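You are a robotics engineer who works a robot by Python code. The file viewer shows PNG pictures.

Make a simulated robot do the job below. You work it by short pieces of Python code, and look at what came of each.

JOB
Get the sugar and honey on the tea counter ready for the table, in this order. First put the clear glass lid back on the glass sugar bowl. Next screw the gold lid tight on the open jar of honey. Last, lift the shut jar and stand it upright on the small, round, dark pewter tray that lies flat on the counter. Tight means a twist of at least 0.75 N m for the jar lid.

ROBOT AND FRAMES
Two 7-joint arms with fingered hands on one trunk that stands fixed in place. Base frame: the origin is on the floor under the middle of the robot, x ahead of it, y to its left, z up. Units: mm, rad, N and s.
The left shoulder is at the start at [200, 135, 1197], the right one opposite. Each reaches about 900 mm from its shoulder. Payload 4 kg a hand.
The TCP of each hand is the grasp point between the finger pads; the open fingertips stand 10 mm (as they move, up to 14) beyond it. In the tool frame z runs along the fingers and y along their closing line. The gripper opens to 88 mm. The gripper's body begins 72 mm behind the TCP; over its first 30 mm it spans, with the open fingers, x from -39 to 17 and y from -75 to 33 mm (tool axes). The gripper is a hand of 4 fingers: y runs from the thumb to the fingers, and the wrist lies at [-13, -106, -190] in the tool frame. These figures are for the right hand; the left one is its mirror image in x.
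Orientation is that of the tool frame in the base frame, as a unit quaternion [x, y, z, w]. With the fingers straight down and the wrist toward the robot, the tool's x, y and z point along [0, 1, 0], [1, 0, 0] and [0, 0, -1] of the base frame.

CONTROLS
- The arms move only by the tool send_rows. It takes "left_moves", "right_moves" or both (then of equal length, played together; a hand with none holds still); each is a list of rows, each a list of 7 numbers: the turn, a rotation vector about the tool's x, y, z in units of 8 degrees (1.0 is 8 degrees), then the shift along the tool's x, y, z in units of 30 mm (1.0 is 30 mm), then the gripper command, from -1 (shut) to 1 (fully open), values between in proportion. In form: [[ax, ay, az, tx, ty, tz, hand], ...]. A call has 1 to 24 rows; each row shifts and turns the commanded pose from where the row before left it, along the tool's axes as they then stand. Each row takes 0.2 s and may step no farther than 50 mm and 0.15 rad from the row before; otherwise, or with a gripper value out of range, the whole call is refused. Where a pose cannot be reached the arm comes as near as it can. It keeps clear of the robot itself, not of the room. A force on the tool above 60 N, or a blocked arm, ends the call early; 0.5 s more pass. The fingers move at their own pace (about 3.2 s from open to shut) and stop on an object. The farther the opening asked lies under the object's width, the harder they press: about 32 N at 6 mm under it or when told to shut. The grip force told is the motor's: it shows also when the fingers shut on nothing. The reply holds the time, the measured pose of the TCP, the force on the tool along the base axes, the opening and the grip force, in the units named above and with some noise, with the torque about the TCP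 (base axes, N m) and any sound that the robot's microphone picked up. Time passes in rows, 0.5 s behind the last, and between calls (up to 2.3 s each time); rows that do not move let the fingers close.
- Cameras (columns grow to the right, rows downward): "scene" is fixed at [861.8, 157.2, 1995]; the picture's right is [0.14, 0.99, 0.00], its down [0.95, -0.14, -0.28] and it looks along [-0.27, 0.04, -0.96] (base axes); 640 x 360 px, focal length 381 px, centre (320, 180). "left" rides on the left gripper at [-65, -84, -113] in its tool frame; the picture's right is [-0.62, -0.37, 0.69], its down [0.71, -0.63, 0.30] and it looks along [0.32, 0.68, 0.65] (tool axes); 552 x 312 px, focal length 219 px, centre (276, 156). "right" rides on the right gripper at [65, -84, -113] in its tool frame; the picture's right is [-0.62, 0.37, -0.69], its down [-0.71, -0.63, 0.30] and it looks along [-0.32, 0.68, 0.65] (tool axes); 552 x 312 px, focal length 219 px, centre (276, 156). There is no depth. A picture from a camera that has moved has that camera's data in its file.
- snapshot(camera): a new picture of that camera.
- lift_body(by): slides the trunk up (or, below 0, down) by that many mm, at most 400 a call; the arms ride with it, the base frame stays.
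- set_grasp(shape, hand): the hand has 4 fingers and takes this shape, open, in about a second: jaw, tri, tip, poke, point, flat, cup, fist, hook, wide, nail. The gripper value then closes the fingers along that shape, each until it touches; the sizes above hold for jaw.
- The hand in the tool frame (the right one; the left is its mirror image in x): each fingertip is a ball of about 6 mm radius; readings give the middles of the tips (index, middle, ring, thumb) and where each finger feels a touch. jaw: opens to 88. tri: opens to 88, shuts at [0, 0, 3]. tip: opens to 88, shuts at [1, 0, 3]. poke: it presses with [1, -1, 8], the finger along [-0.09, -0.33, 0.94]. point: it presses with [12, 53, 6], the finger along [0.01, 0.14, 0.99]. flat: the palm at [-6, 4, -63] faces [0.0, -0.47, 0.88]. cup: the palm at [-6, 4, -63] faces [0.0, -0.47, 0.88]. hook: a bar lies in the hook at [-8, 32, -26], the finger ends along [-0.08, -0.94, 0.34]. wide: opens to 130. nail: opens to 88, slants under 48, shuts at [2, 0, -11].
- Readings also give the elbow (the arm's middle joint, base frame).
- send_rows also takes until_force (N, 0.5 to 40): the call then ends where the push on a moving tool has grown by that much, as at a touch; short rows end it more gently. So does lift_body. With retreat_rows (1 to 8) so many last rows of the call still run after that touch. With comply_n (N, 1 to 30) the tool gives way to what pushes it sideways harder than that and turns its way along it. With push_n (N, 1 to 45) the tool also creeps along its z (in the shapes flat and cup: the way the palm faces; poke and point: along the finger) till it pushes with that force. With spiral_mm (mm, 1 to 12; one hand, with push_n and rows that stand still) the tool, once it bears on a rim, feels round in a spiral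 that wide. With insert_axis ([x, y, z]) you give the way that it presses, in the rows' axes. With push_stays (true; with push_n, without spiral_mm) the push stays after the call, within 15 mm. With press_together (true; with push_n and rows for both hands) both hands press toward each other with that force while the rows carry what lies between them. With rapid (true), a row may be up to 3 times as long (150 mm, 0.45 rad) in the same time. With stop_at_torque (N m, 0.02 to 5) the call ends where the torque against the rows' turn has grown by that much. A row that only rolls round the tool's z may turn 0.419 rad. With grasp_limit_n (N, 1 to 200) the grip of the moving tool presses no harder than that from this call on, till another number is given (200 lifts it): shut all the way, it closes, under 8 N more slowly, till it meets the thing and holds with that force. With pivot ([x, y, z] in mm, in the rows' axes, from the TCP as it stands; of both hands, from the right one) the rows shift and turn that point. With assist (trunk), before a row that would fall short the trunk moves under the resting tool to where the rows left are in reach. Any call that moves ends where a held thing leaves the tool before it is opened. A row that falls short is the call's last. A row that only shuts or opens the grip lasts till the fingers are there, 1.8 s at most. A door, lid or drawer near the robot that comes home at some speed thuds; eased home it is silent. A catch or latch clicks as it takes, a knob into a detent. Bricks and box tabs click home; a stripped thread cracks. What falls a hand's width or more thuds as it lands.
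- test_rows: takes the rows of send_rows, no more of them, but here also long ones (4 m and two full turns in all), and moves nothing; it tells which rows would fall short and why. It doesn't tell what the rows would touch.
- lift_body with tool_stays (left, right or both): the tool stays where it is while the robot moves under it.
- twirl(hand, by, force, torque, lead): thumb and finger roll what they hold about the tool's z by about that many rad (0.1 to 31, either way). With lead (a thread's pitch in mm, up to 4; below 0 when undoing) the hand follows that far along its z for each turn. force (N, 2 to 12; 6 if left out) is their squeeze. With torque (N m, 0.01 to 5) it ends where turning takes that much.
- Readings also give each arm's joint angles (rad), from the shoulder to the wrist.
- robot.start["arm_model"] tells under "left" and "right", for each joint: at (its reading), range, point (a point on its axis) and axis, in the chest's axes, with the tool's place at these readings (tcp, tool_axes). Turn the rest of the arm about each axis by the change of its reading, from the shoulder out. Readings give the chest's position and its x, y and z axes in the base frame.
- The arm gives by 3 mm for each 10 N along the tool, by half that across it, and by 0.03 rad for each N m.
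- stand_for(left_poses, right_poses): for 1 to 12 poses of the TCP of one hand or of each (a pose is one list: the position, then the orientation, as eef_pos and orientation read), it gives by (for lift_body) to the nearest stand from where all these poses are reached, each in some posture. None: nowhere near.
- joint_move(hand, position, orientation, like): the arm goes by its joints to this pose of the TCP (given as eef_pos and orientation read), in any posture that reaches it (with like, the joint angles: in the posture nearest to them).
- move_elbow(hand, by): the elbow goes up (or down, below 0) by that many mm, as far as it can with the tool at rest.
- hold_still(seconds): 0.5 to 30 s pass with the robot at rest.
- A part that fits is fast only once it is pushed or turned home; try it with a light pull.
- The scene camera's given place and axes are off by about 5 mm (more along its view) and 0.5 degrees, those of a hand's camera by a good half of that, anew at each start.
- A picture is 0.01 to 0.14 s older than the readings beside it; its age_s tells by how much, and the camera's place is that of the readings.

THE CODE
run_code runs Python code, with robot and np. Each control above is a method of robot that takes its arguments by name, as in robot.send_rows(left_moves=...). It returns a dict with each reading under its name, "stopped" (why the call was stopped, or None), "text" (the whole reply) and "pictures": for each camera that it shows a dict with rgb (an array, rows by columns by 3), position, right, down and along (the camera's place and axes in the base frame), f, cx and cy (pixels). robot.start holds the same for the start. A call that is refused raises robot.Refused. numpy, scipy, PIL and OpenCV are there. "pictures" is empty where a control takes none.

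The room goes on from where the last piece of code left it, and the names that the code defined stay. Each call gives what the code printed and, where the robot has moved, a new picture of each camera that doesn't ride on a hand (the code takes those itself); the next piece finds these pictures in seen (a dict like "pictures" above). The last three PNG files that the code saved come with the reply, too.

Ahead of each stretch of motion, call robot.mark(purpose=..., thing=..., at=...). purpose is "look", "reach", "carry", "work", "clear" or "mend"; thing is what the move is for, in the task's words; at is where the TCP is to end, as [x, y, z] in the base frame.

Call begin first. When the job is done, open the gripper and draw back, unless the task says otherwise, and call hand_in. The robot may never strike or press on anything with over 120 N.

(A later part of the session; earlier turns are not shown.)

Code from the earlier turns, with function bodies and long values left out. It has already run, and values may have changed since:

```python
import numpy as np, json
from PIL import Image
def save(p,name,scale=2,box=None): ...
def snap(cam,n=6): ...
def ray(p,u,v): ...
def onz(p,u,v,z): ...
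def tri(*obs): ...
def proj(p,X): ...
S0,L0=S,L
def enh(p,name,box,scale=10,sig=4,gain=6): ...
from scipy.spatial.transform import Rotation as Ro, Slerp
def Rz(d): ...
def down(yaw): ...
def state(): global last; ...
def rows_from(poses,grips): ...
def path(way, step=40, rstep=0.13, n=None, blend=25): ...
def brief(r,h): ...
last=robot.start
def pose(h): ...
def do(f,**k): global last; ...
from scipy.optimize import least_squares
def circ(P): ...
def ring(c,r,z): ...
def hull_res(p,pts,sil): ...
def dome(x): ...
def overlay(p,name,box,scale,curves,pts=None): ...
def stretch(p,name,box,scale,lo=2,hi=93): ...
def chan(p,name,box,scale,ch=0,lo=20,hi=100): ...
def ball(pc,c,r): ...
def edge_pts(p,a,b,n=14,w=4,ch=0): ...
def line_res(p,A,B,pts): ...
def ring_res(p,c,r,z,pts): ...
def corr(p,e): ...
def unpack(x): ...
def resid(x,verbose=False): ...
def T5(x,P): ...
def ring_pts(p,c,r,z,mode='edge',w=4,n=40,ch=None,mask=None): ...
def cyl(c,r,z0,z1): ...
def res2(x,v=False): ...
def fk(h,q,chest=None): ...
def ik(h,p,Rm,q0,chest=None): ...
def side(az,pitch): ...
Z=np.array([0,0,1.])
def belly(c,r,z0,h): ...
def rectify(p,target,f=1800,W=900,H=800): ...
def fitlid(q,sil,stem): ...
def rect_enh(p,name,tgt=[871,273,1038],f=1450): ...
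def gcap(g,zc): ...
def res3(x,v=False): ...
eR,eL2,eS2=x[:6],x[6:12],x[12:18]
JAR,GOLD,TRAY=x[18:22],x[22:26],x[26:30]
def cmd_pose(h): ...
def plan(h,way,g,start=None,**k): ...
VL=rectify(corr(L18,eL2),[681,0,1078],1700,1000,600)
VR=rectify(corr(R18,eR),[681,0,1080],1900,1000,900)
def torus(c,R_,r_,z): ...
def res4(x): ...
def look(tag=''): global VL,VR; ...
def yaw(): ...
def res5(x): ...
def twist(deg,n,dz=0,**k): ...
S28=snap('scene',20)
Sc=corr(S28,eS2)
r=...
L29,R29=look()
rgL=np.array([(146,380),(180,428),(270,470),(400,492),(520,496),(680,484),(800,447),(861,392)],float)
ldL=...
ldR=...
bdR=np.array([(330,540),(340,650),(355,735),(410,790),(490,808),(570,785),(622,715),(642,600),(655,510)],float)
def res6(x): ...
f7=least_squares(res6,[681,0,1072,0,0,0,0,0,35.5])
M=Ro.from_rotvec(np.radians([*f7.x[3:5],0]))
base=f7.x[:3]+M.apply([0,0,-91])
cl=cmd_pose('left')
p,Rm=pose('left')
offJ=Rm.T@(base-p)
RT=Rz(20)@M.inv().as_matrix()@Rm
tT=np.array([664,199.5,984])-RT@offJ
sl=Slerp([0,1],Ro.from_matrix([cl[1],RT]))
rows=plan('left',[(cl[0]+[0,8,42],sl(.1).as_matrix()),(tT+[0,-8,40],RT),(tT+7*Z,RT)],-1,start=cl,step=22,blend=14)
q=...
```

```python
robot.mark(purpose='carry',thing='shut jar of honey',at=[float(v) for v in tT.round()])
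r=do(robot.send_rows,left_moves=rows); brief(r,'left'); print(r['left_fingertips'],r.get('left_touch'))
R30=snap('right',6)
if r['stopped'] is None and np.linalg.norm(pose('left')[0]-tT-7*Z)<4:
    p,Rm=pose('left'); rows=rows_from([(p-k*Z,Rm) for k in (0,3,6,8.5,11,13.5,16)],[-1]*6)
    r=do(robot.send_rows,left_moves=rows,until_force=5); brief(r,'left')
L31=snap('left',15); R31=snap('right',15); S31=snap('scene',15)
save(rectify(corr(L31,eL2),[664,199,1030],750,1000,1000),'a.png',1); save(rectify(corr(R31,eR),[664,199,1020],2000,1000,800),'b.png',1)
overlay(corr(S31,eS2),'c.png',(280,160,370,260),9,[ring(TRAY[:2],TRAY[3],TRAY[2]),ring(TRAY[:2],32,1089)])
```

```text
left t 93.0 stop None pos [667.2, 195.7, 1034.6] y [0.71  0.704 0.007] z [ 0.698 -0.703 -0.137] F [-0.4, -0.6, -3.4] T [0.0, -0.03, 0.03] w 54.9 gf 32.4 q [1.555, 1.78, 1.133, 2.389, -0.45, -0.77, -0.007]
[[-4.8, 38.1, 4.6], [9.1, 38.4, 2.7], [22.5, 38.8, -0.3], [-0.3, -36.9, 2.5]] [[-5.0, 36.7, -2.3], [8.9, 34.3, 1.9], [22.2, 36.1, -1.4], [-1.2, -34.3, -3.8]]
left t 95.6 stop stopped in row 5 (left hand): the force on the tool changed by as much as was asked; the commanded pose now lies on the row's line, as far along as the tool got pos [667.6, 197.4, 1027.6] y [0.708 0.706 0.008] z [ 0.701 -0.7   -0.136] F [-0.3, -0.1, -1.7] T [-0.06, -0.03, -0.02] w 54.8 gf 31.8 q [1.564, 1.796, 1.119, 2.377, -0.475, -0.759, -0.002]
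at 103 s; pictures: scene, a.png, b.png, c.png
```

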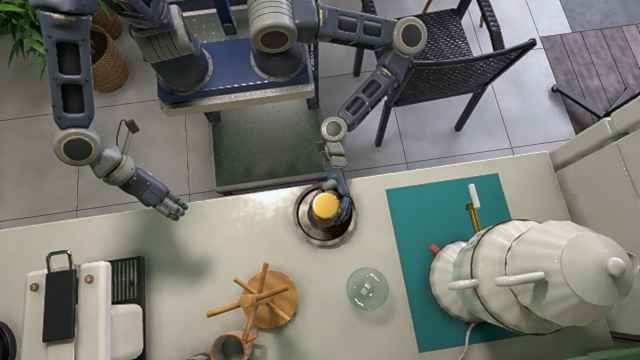

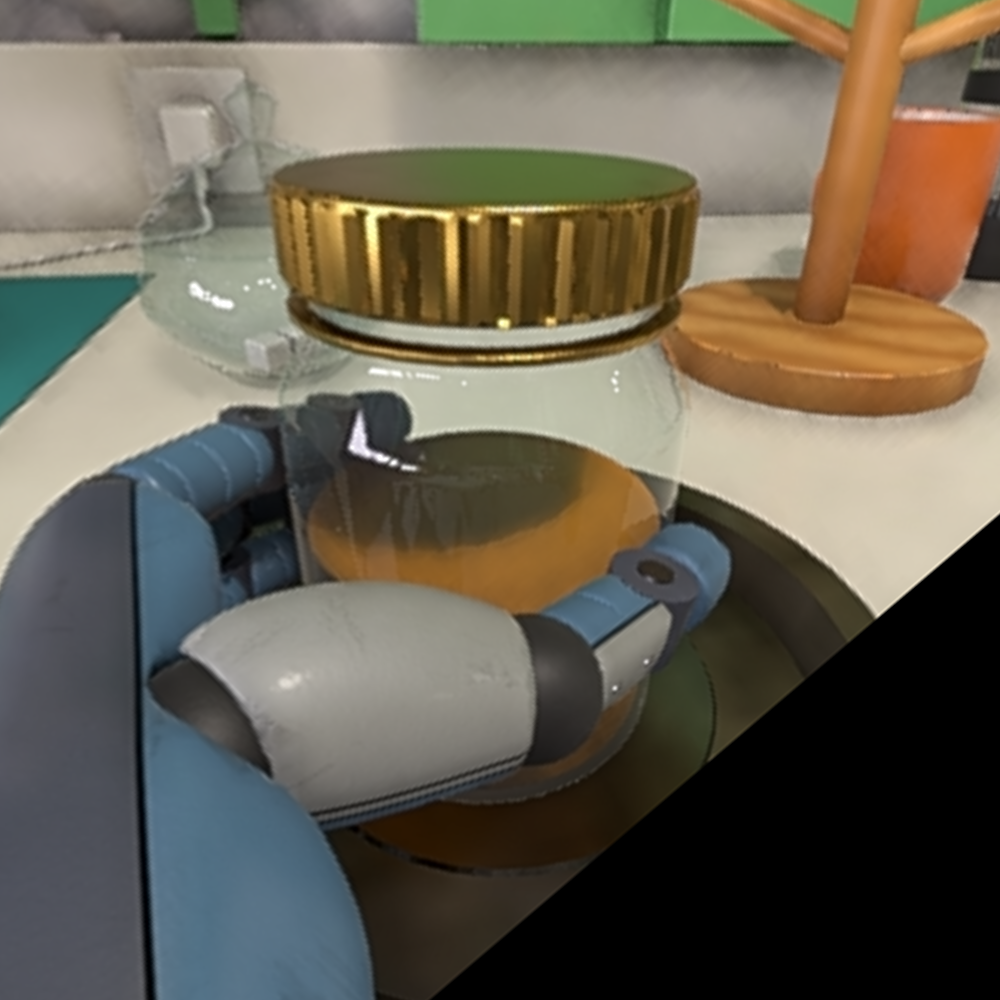

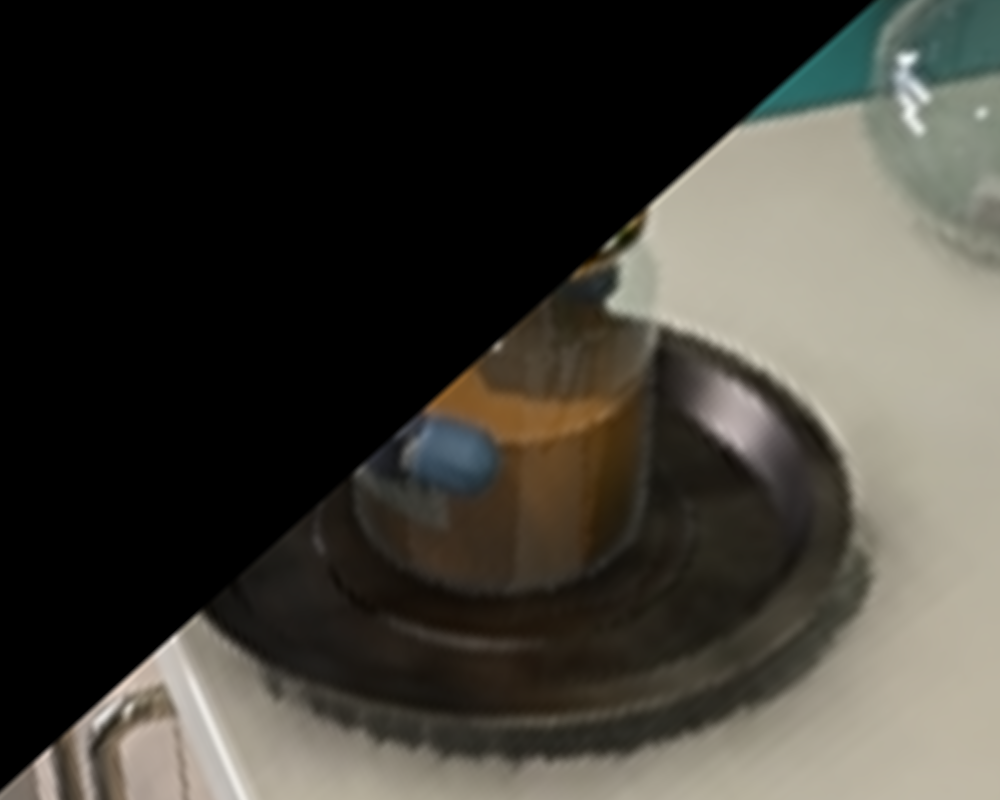

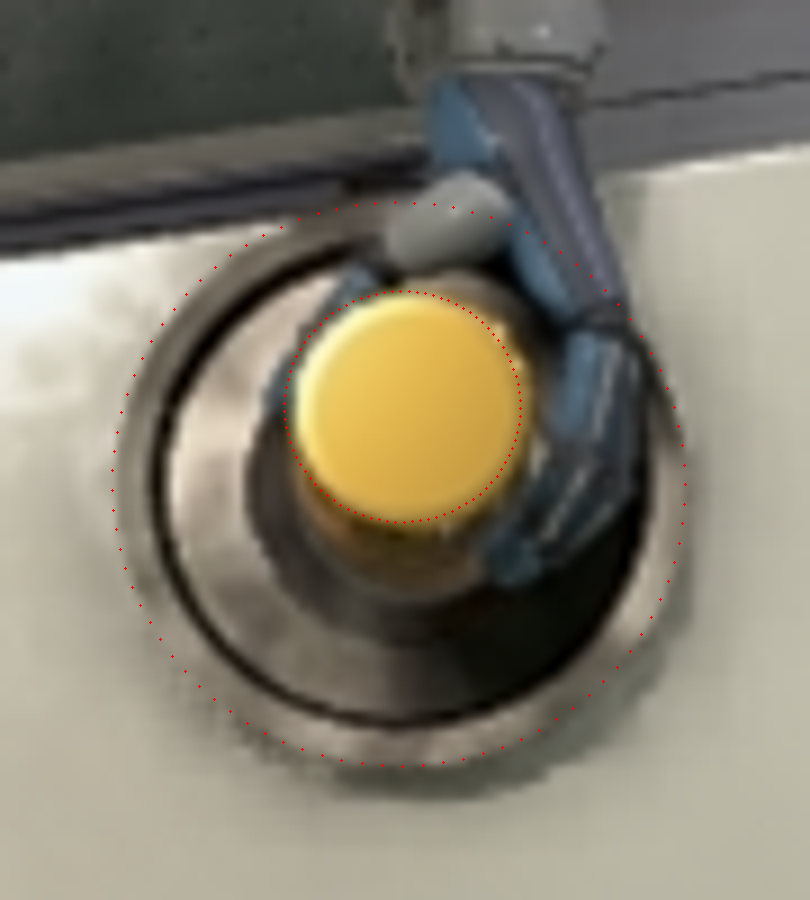

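```python
p,Rm=pose('left'); end=p-125*Rm[:,2]+55*Z
robot.mark(purpose='clear',thing='shut jar of honey',at=[float(v) for v in end.round()])
r=do(robot.send_rows,left_moves=[[0,0,0,0,0,0,1]]); brief(r,'left'); print(r['left_fingertips'],r.get('left_touch'))
if not r.get('left_touch') and r['left_fingertips'][3][1]<-47:
    p,Rm=pose('left')
    rows=plan('left',[(p-62*Rm[:,2]+4*Z,Rm),(end,Rm)],1,start=(p,Rm),step=22,blend=12)
    t=robot.test_rows(left_moves=rows)['text']; print(t)
    if t.startswith('every row'):
        r=do(robot.send_rows,left_moves=rows); brief(r,'left')
L32=snap('left',15); R32=snap('right',15); S32=snap('scene',15)
save(rectify(corr(L32,eL2),[700,235,1035],1000,1100,750),'a.png',1)
d=np.abs(S32['rgb']-S0['rgb']).max(-1); Image.fromarray(np.clip(d*4,0,255).astype(np.uint8)).resize((1280,720)).save('b.png')
save(S32,'c.png',7,(270,170,420,325))
```

```text
left t 104.9 stop None pos [667.5, 197.5, 1027.9] y [0.708 0.706 0.009] z [ 0.7  -0.7  -0.14] F [0.0, -1.0, 0.2] T [0.02, 0.01, -0.02] w 82.3 gf 0.1 q [1.562, 1.792, 1.119, 2.379, -0.471, -0.759, -0.003]
[[-4.9, 50.7, 2.3], [8.7, 49.7, 3.0], [23.4, 50.7, -0.2], [0.1, -50.2, 1.4]] None
every row is in reach
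left fingertips at the last pose, as now bent (base frame): [[618.0, 317.0, 1104.0], [617.0, 318.0, 1090.0], [615.0, 322.0, 1076.0], [546.0, 248.0, 1098.0]]
left t 107.1 stop None pos [582.3, 285.5, 1100.2] y [0.708 0.707 0.003] z [ 0.7  -0.7  -0.14] F [-0.6, 0.0, -0.8] T [0.03, 0.0, -0.05] w 81.9 gf 0.0 q [1.979, 1.571, 1.23, 2.513, -0.456, -0.429, 0.154]
at 115 s; pictures: scene, a.png, b.png, c.png
```

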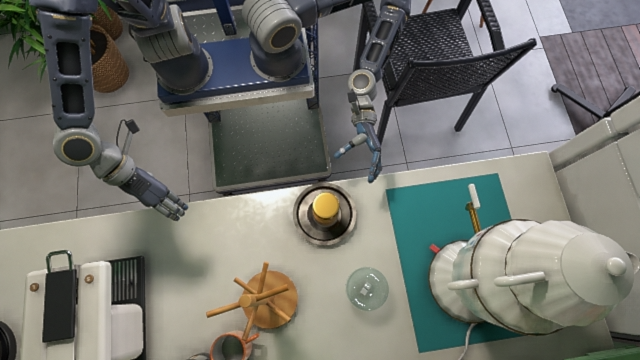

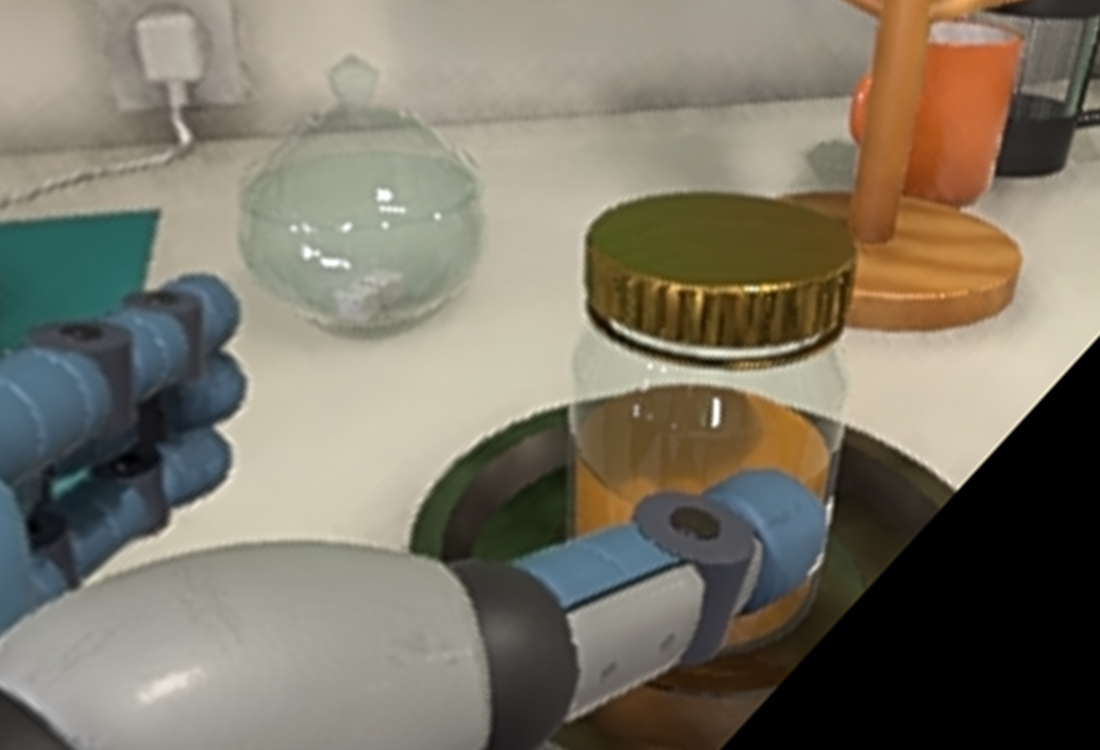

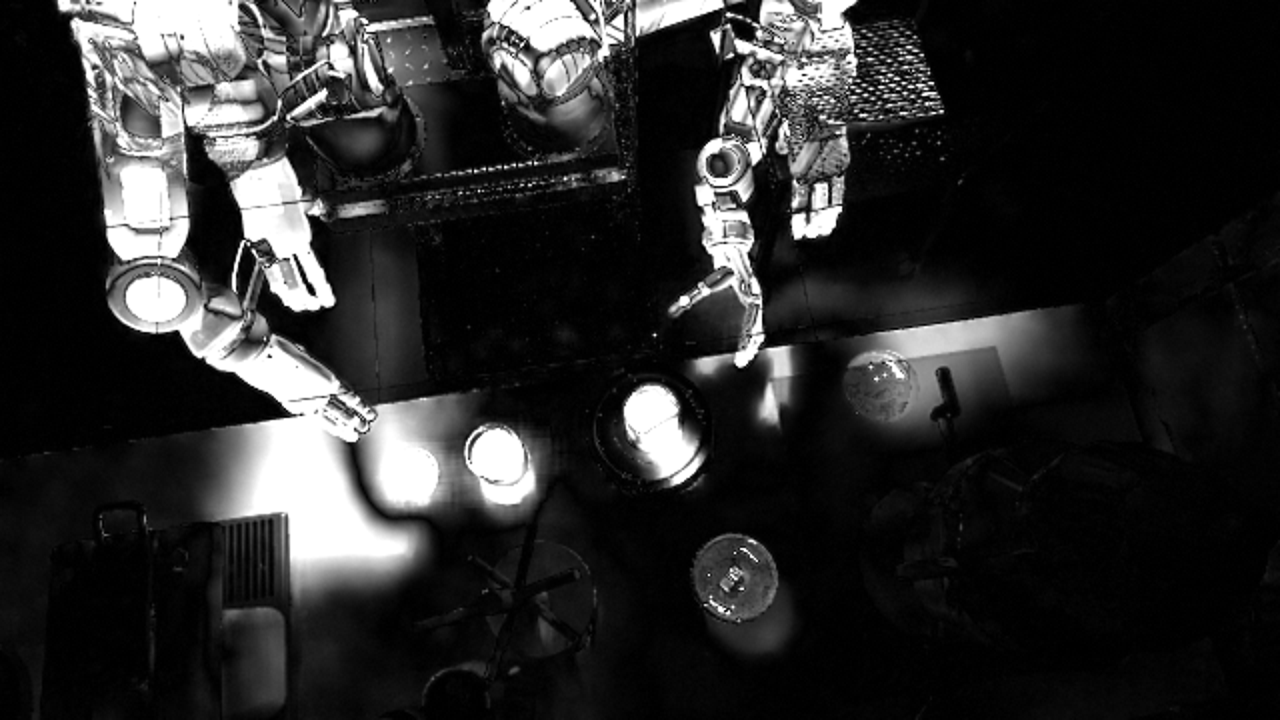

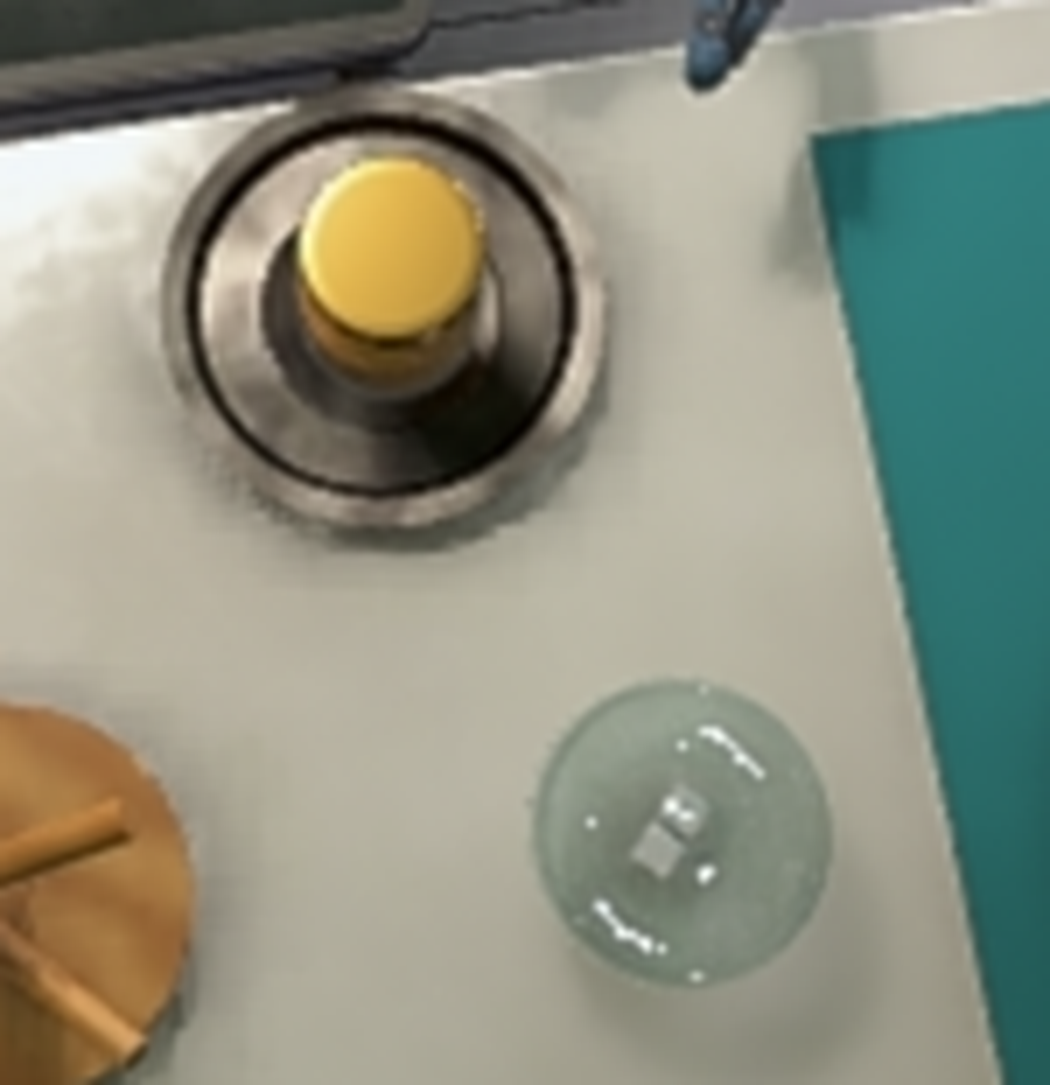

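Request:
hand_in()

```text
Handed in.
```

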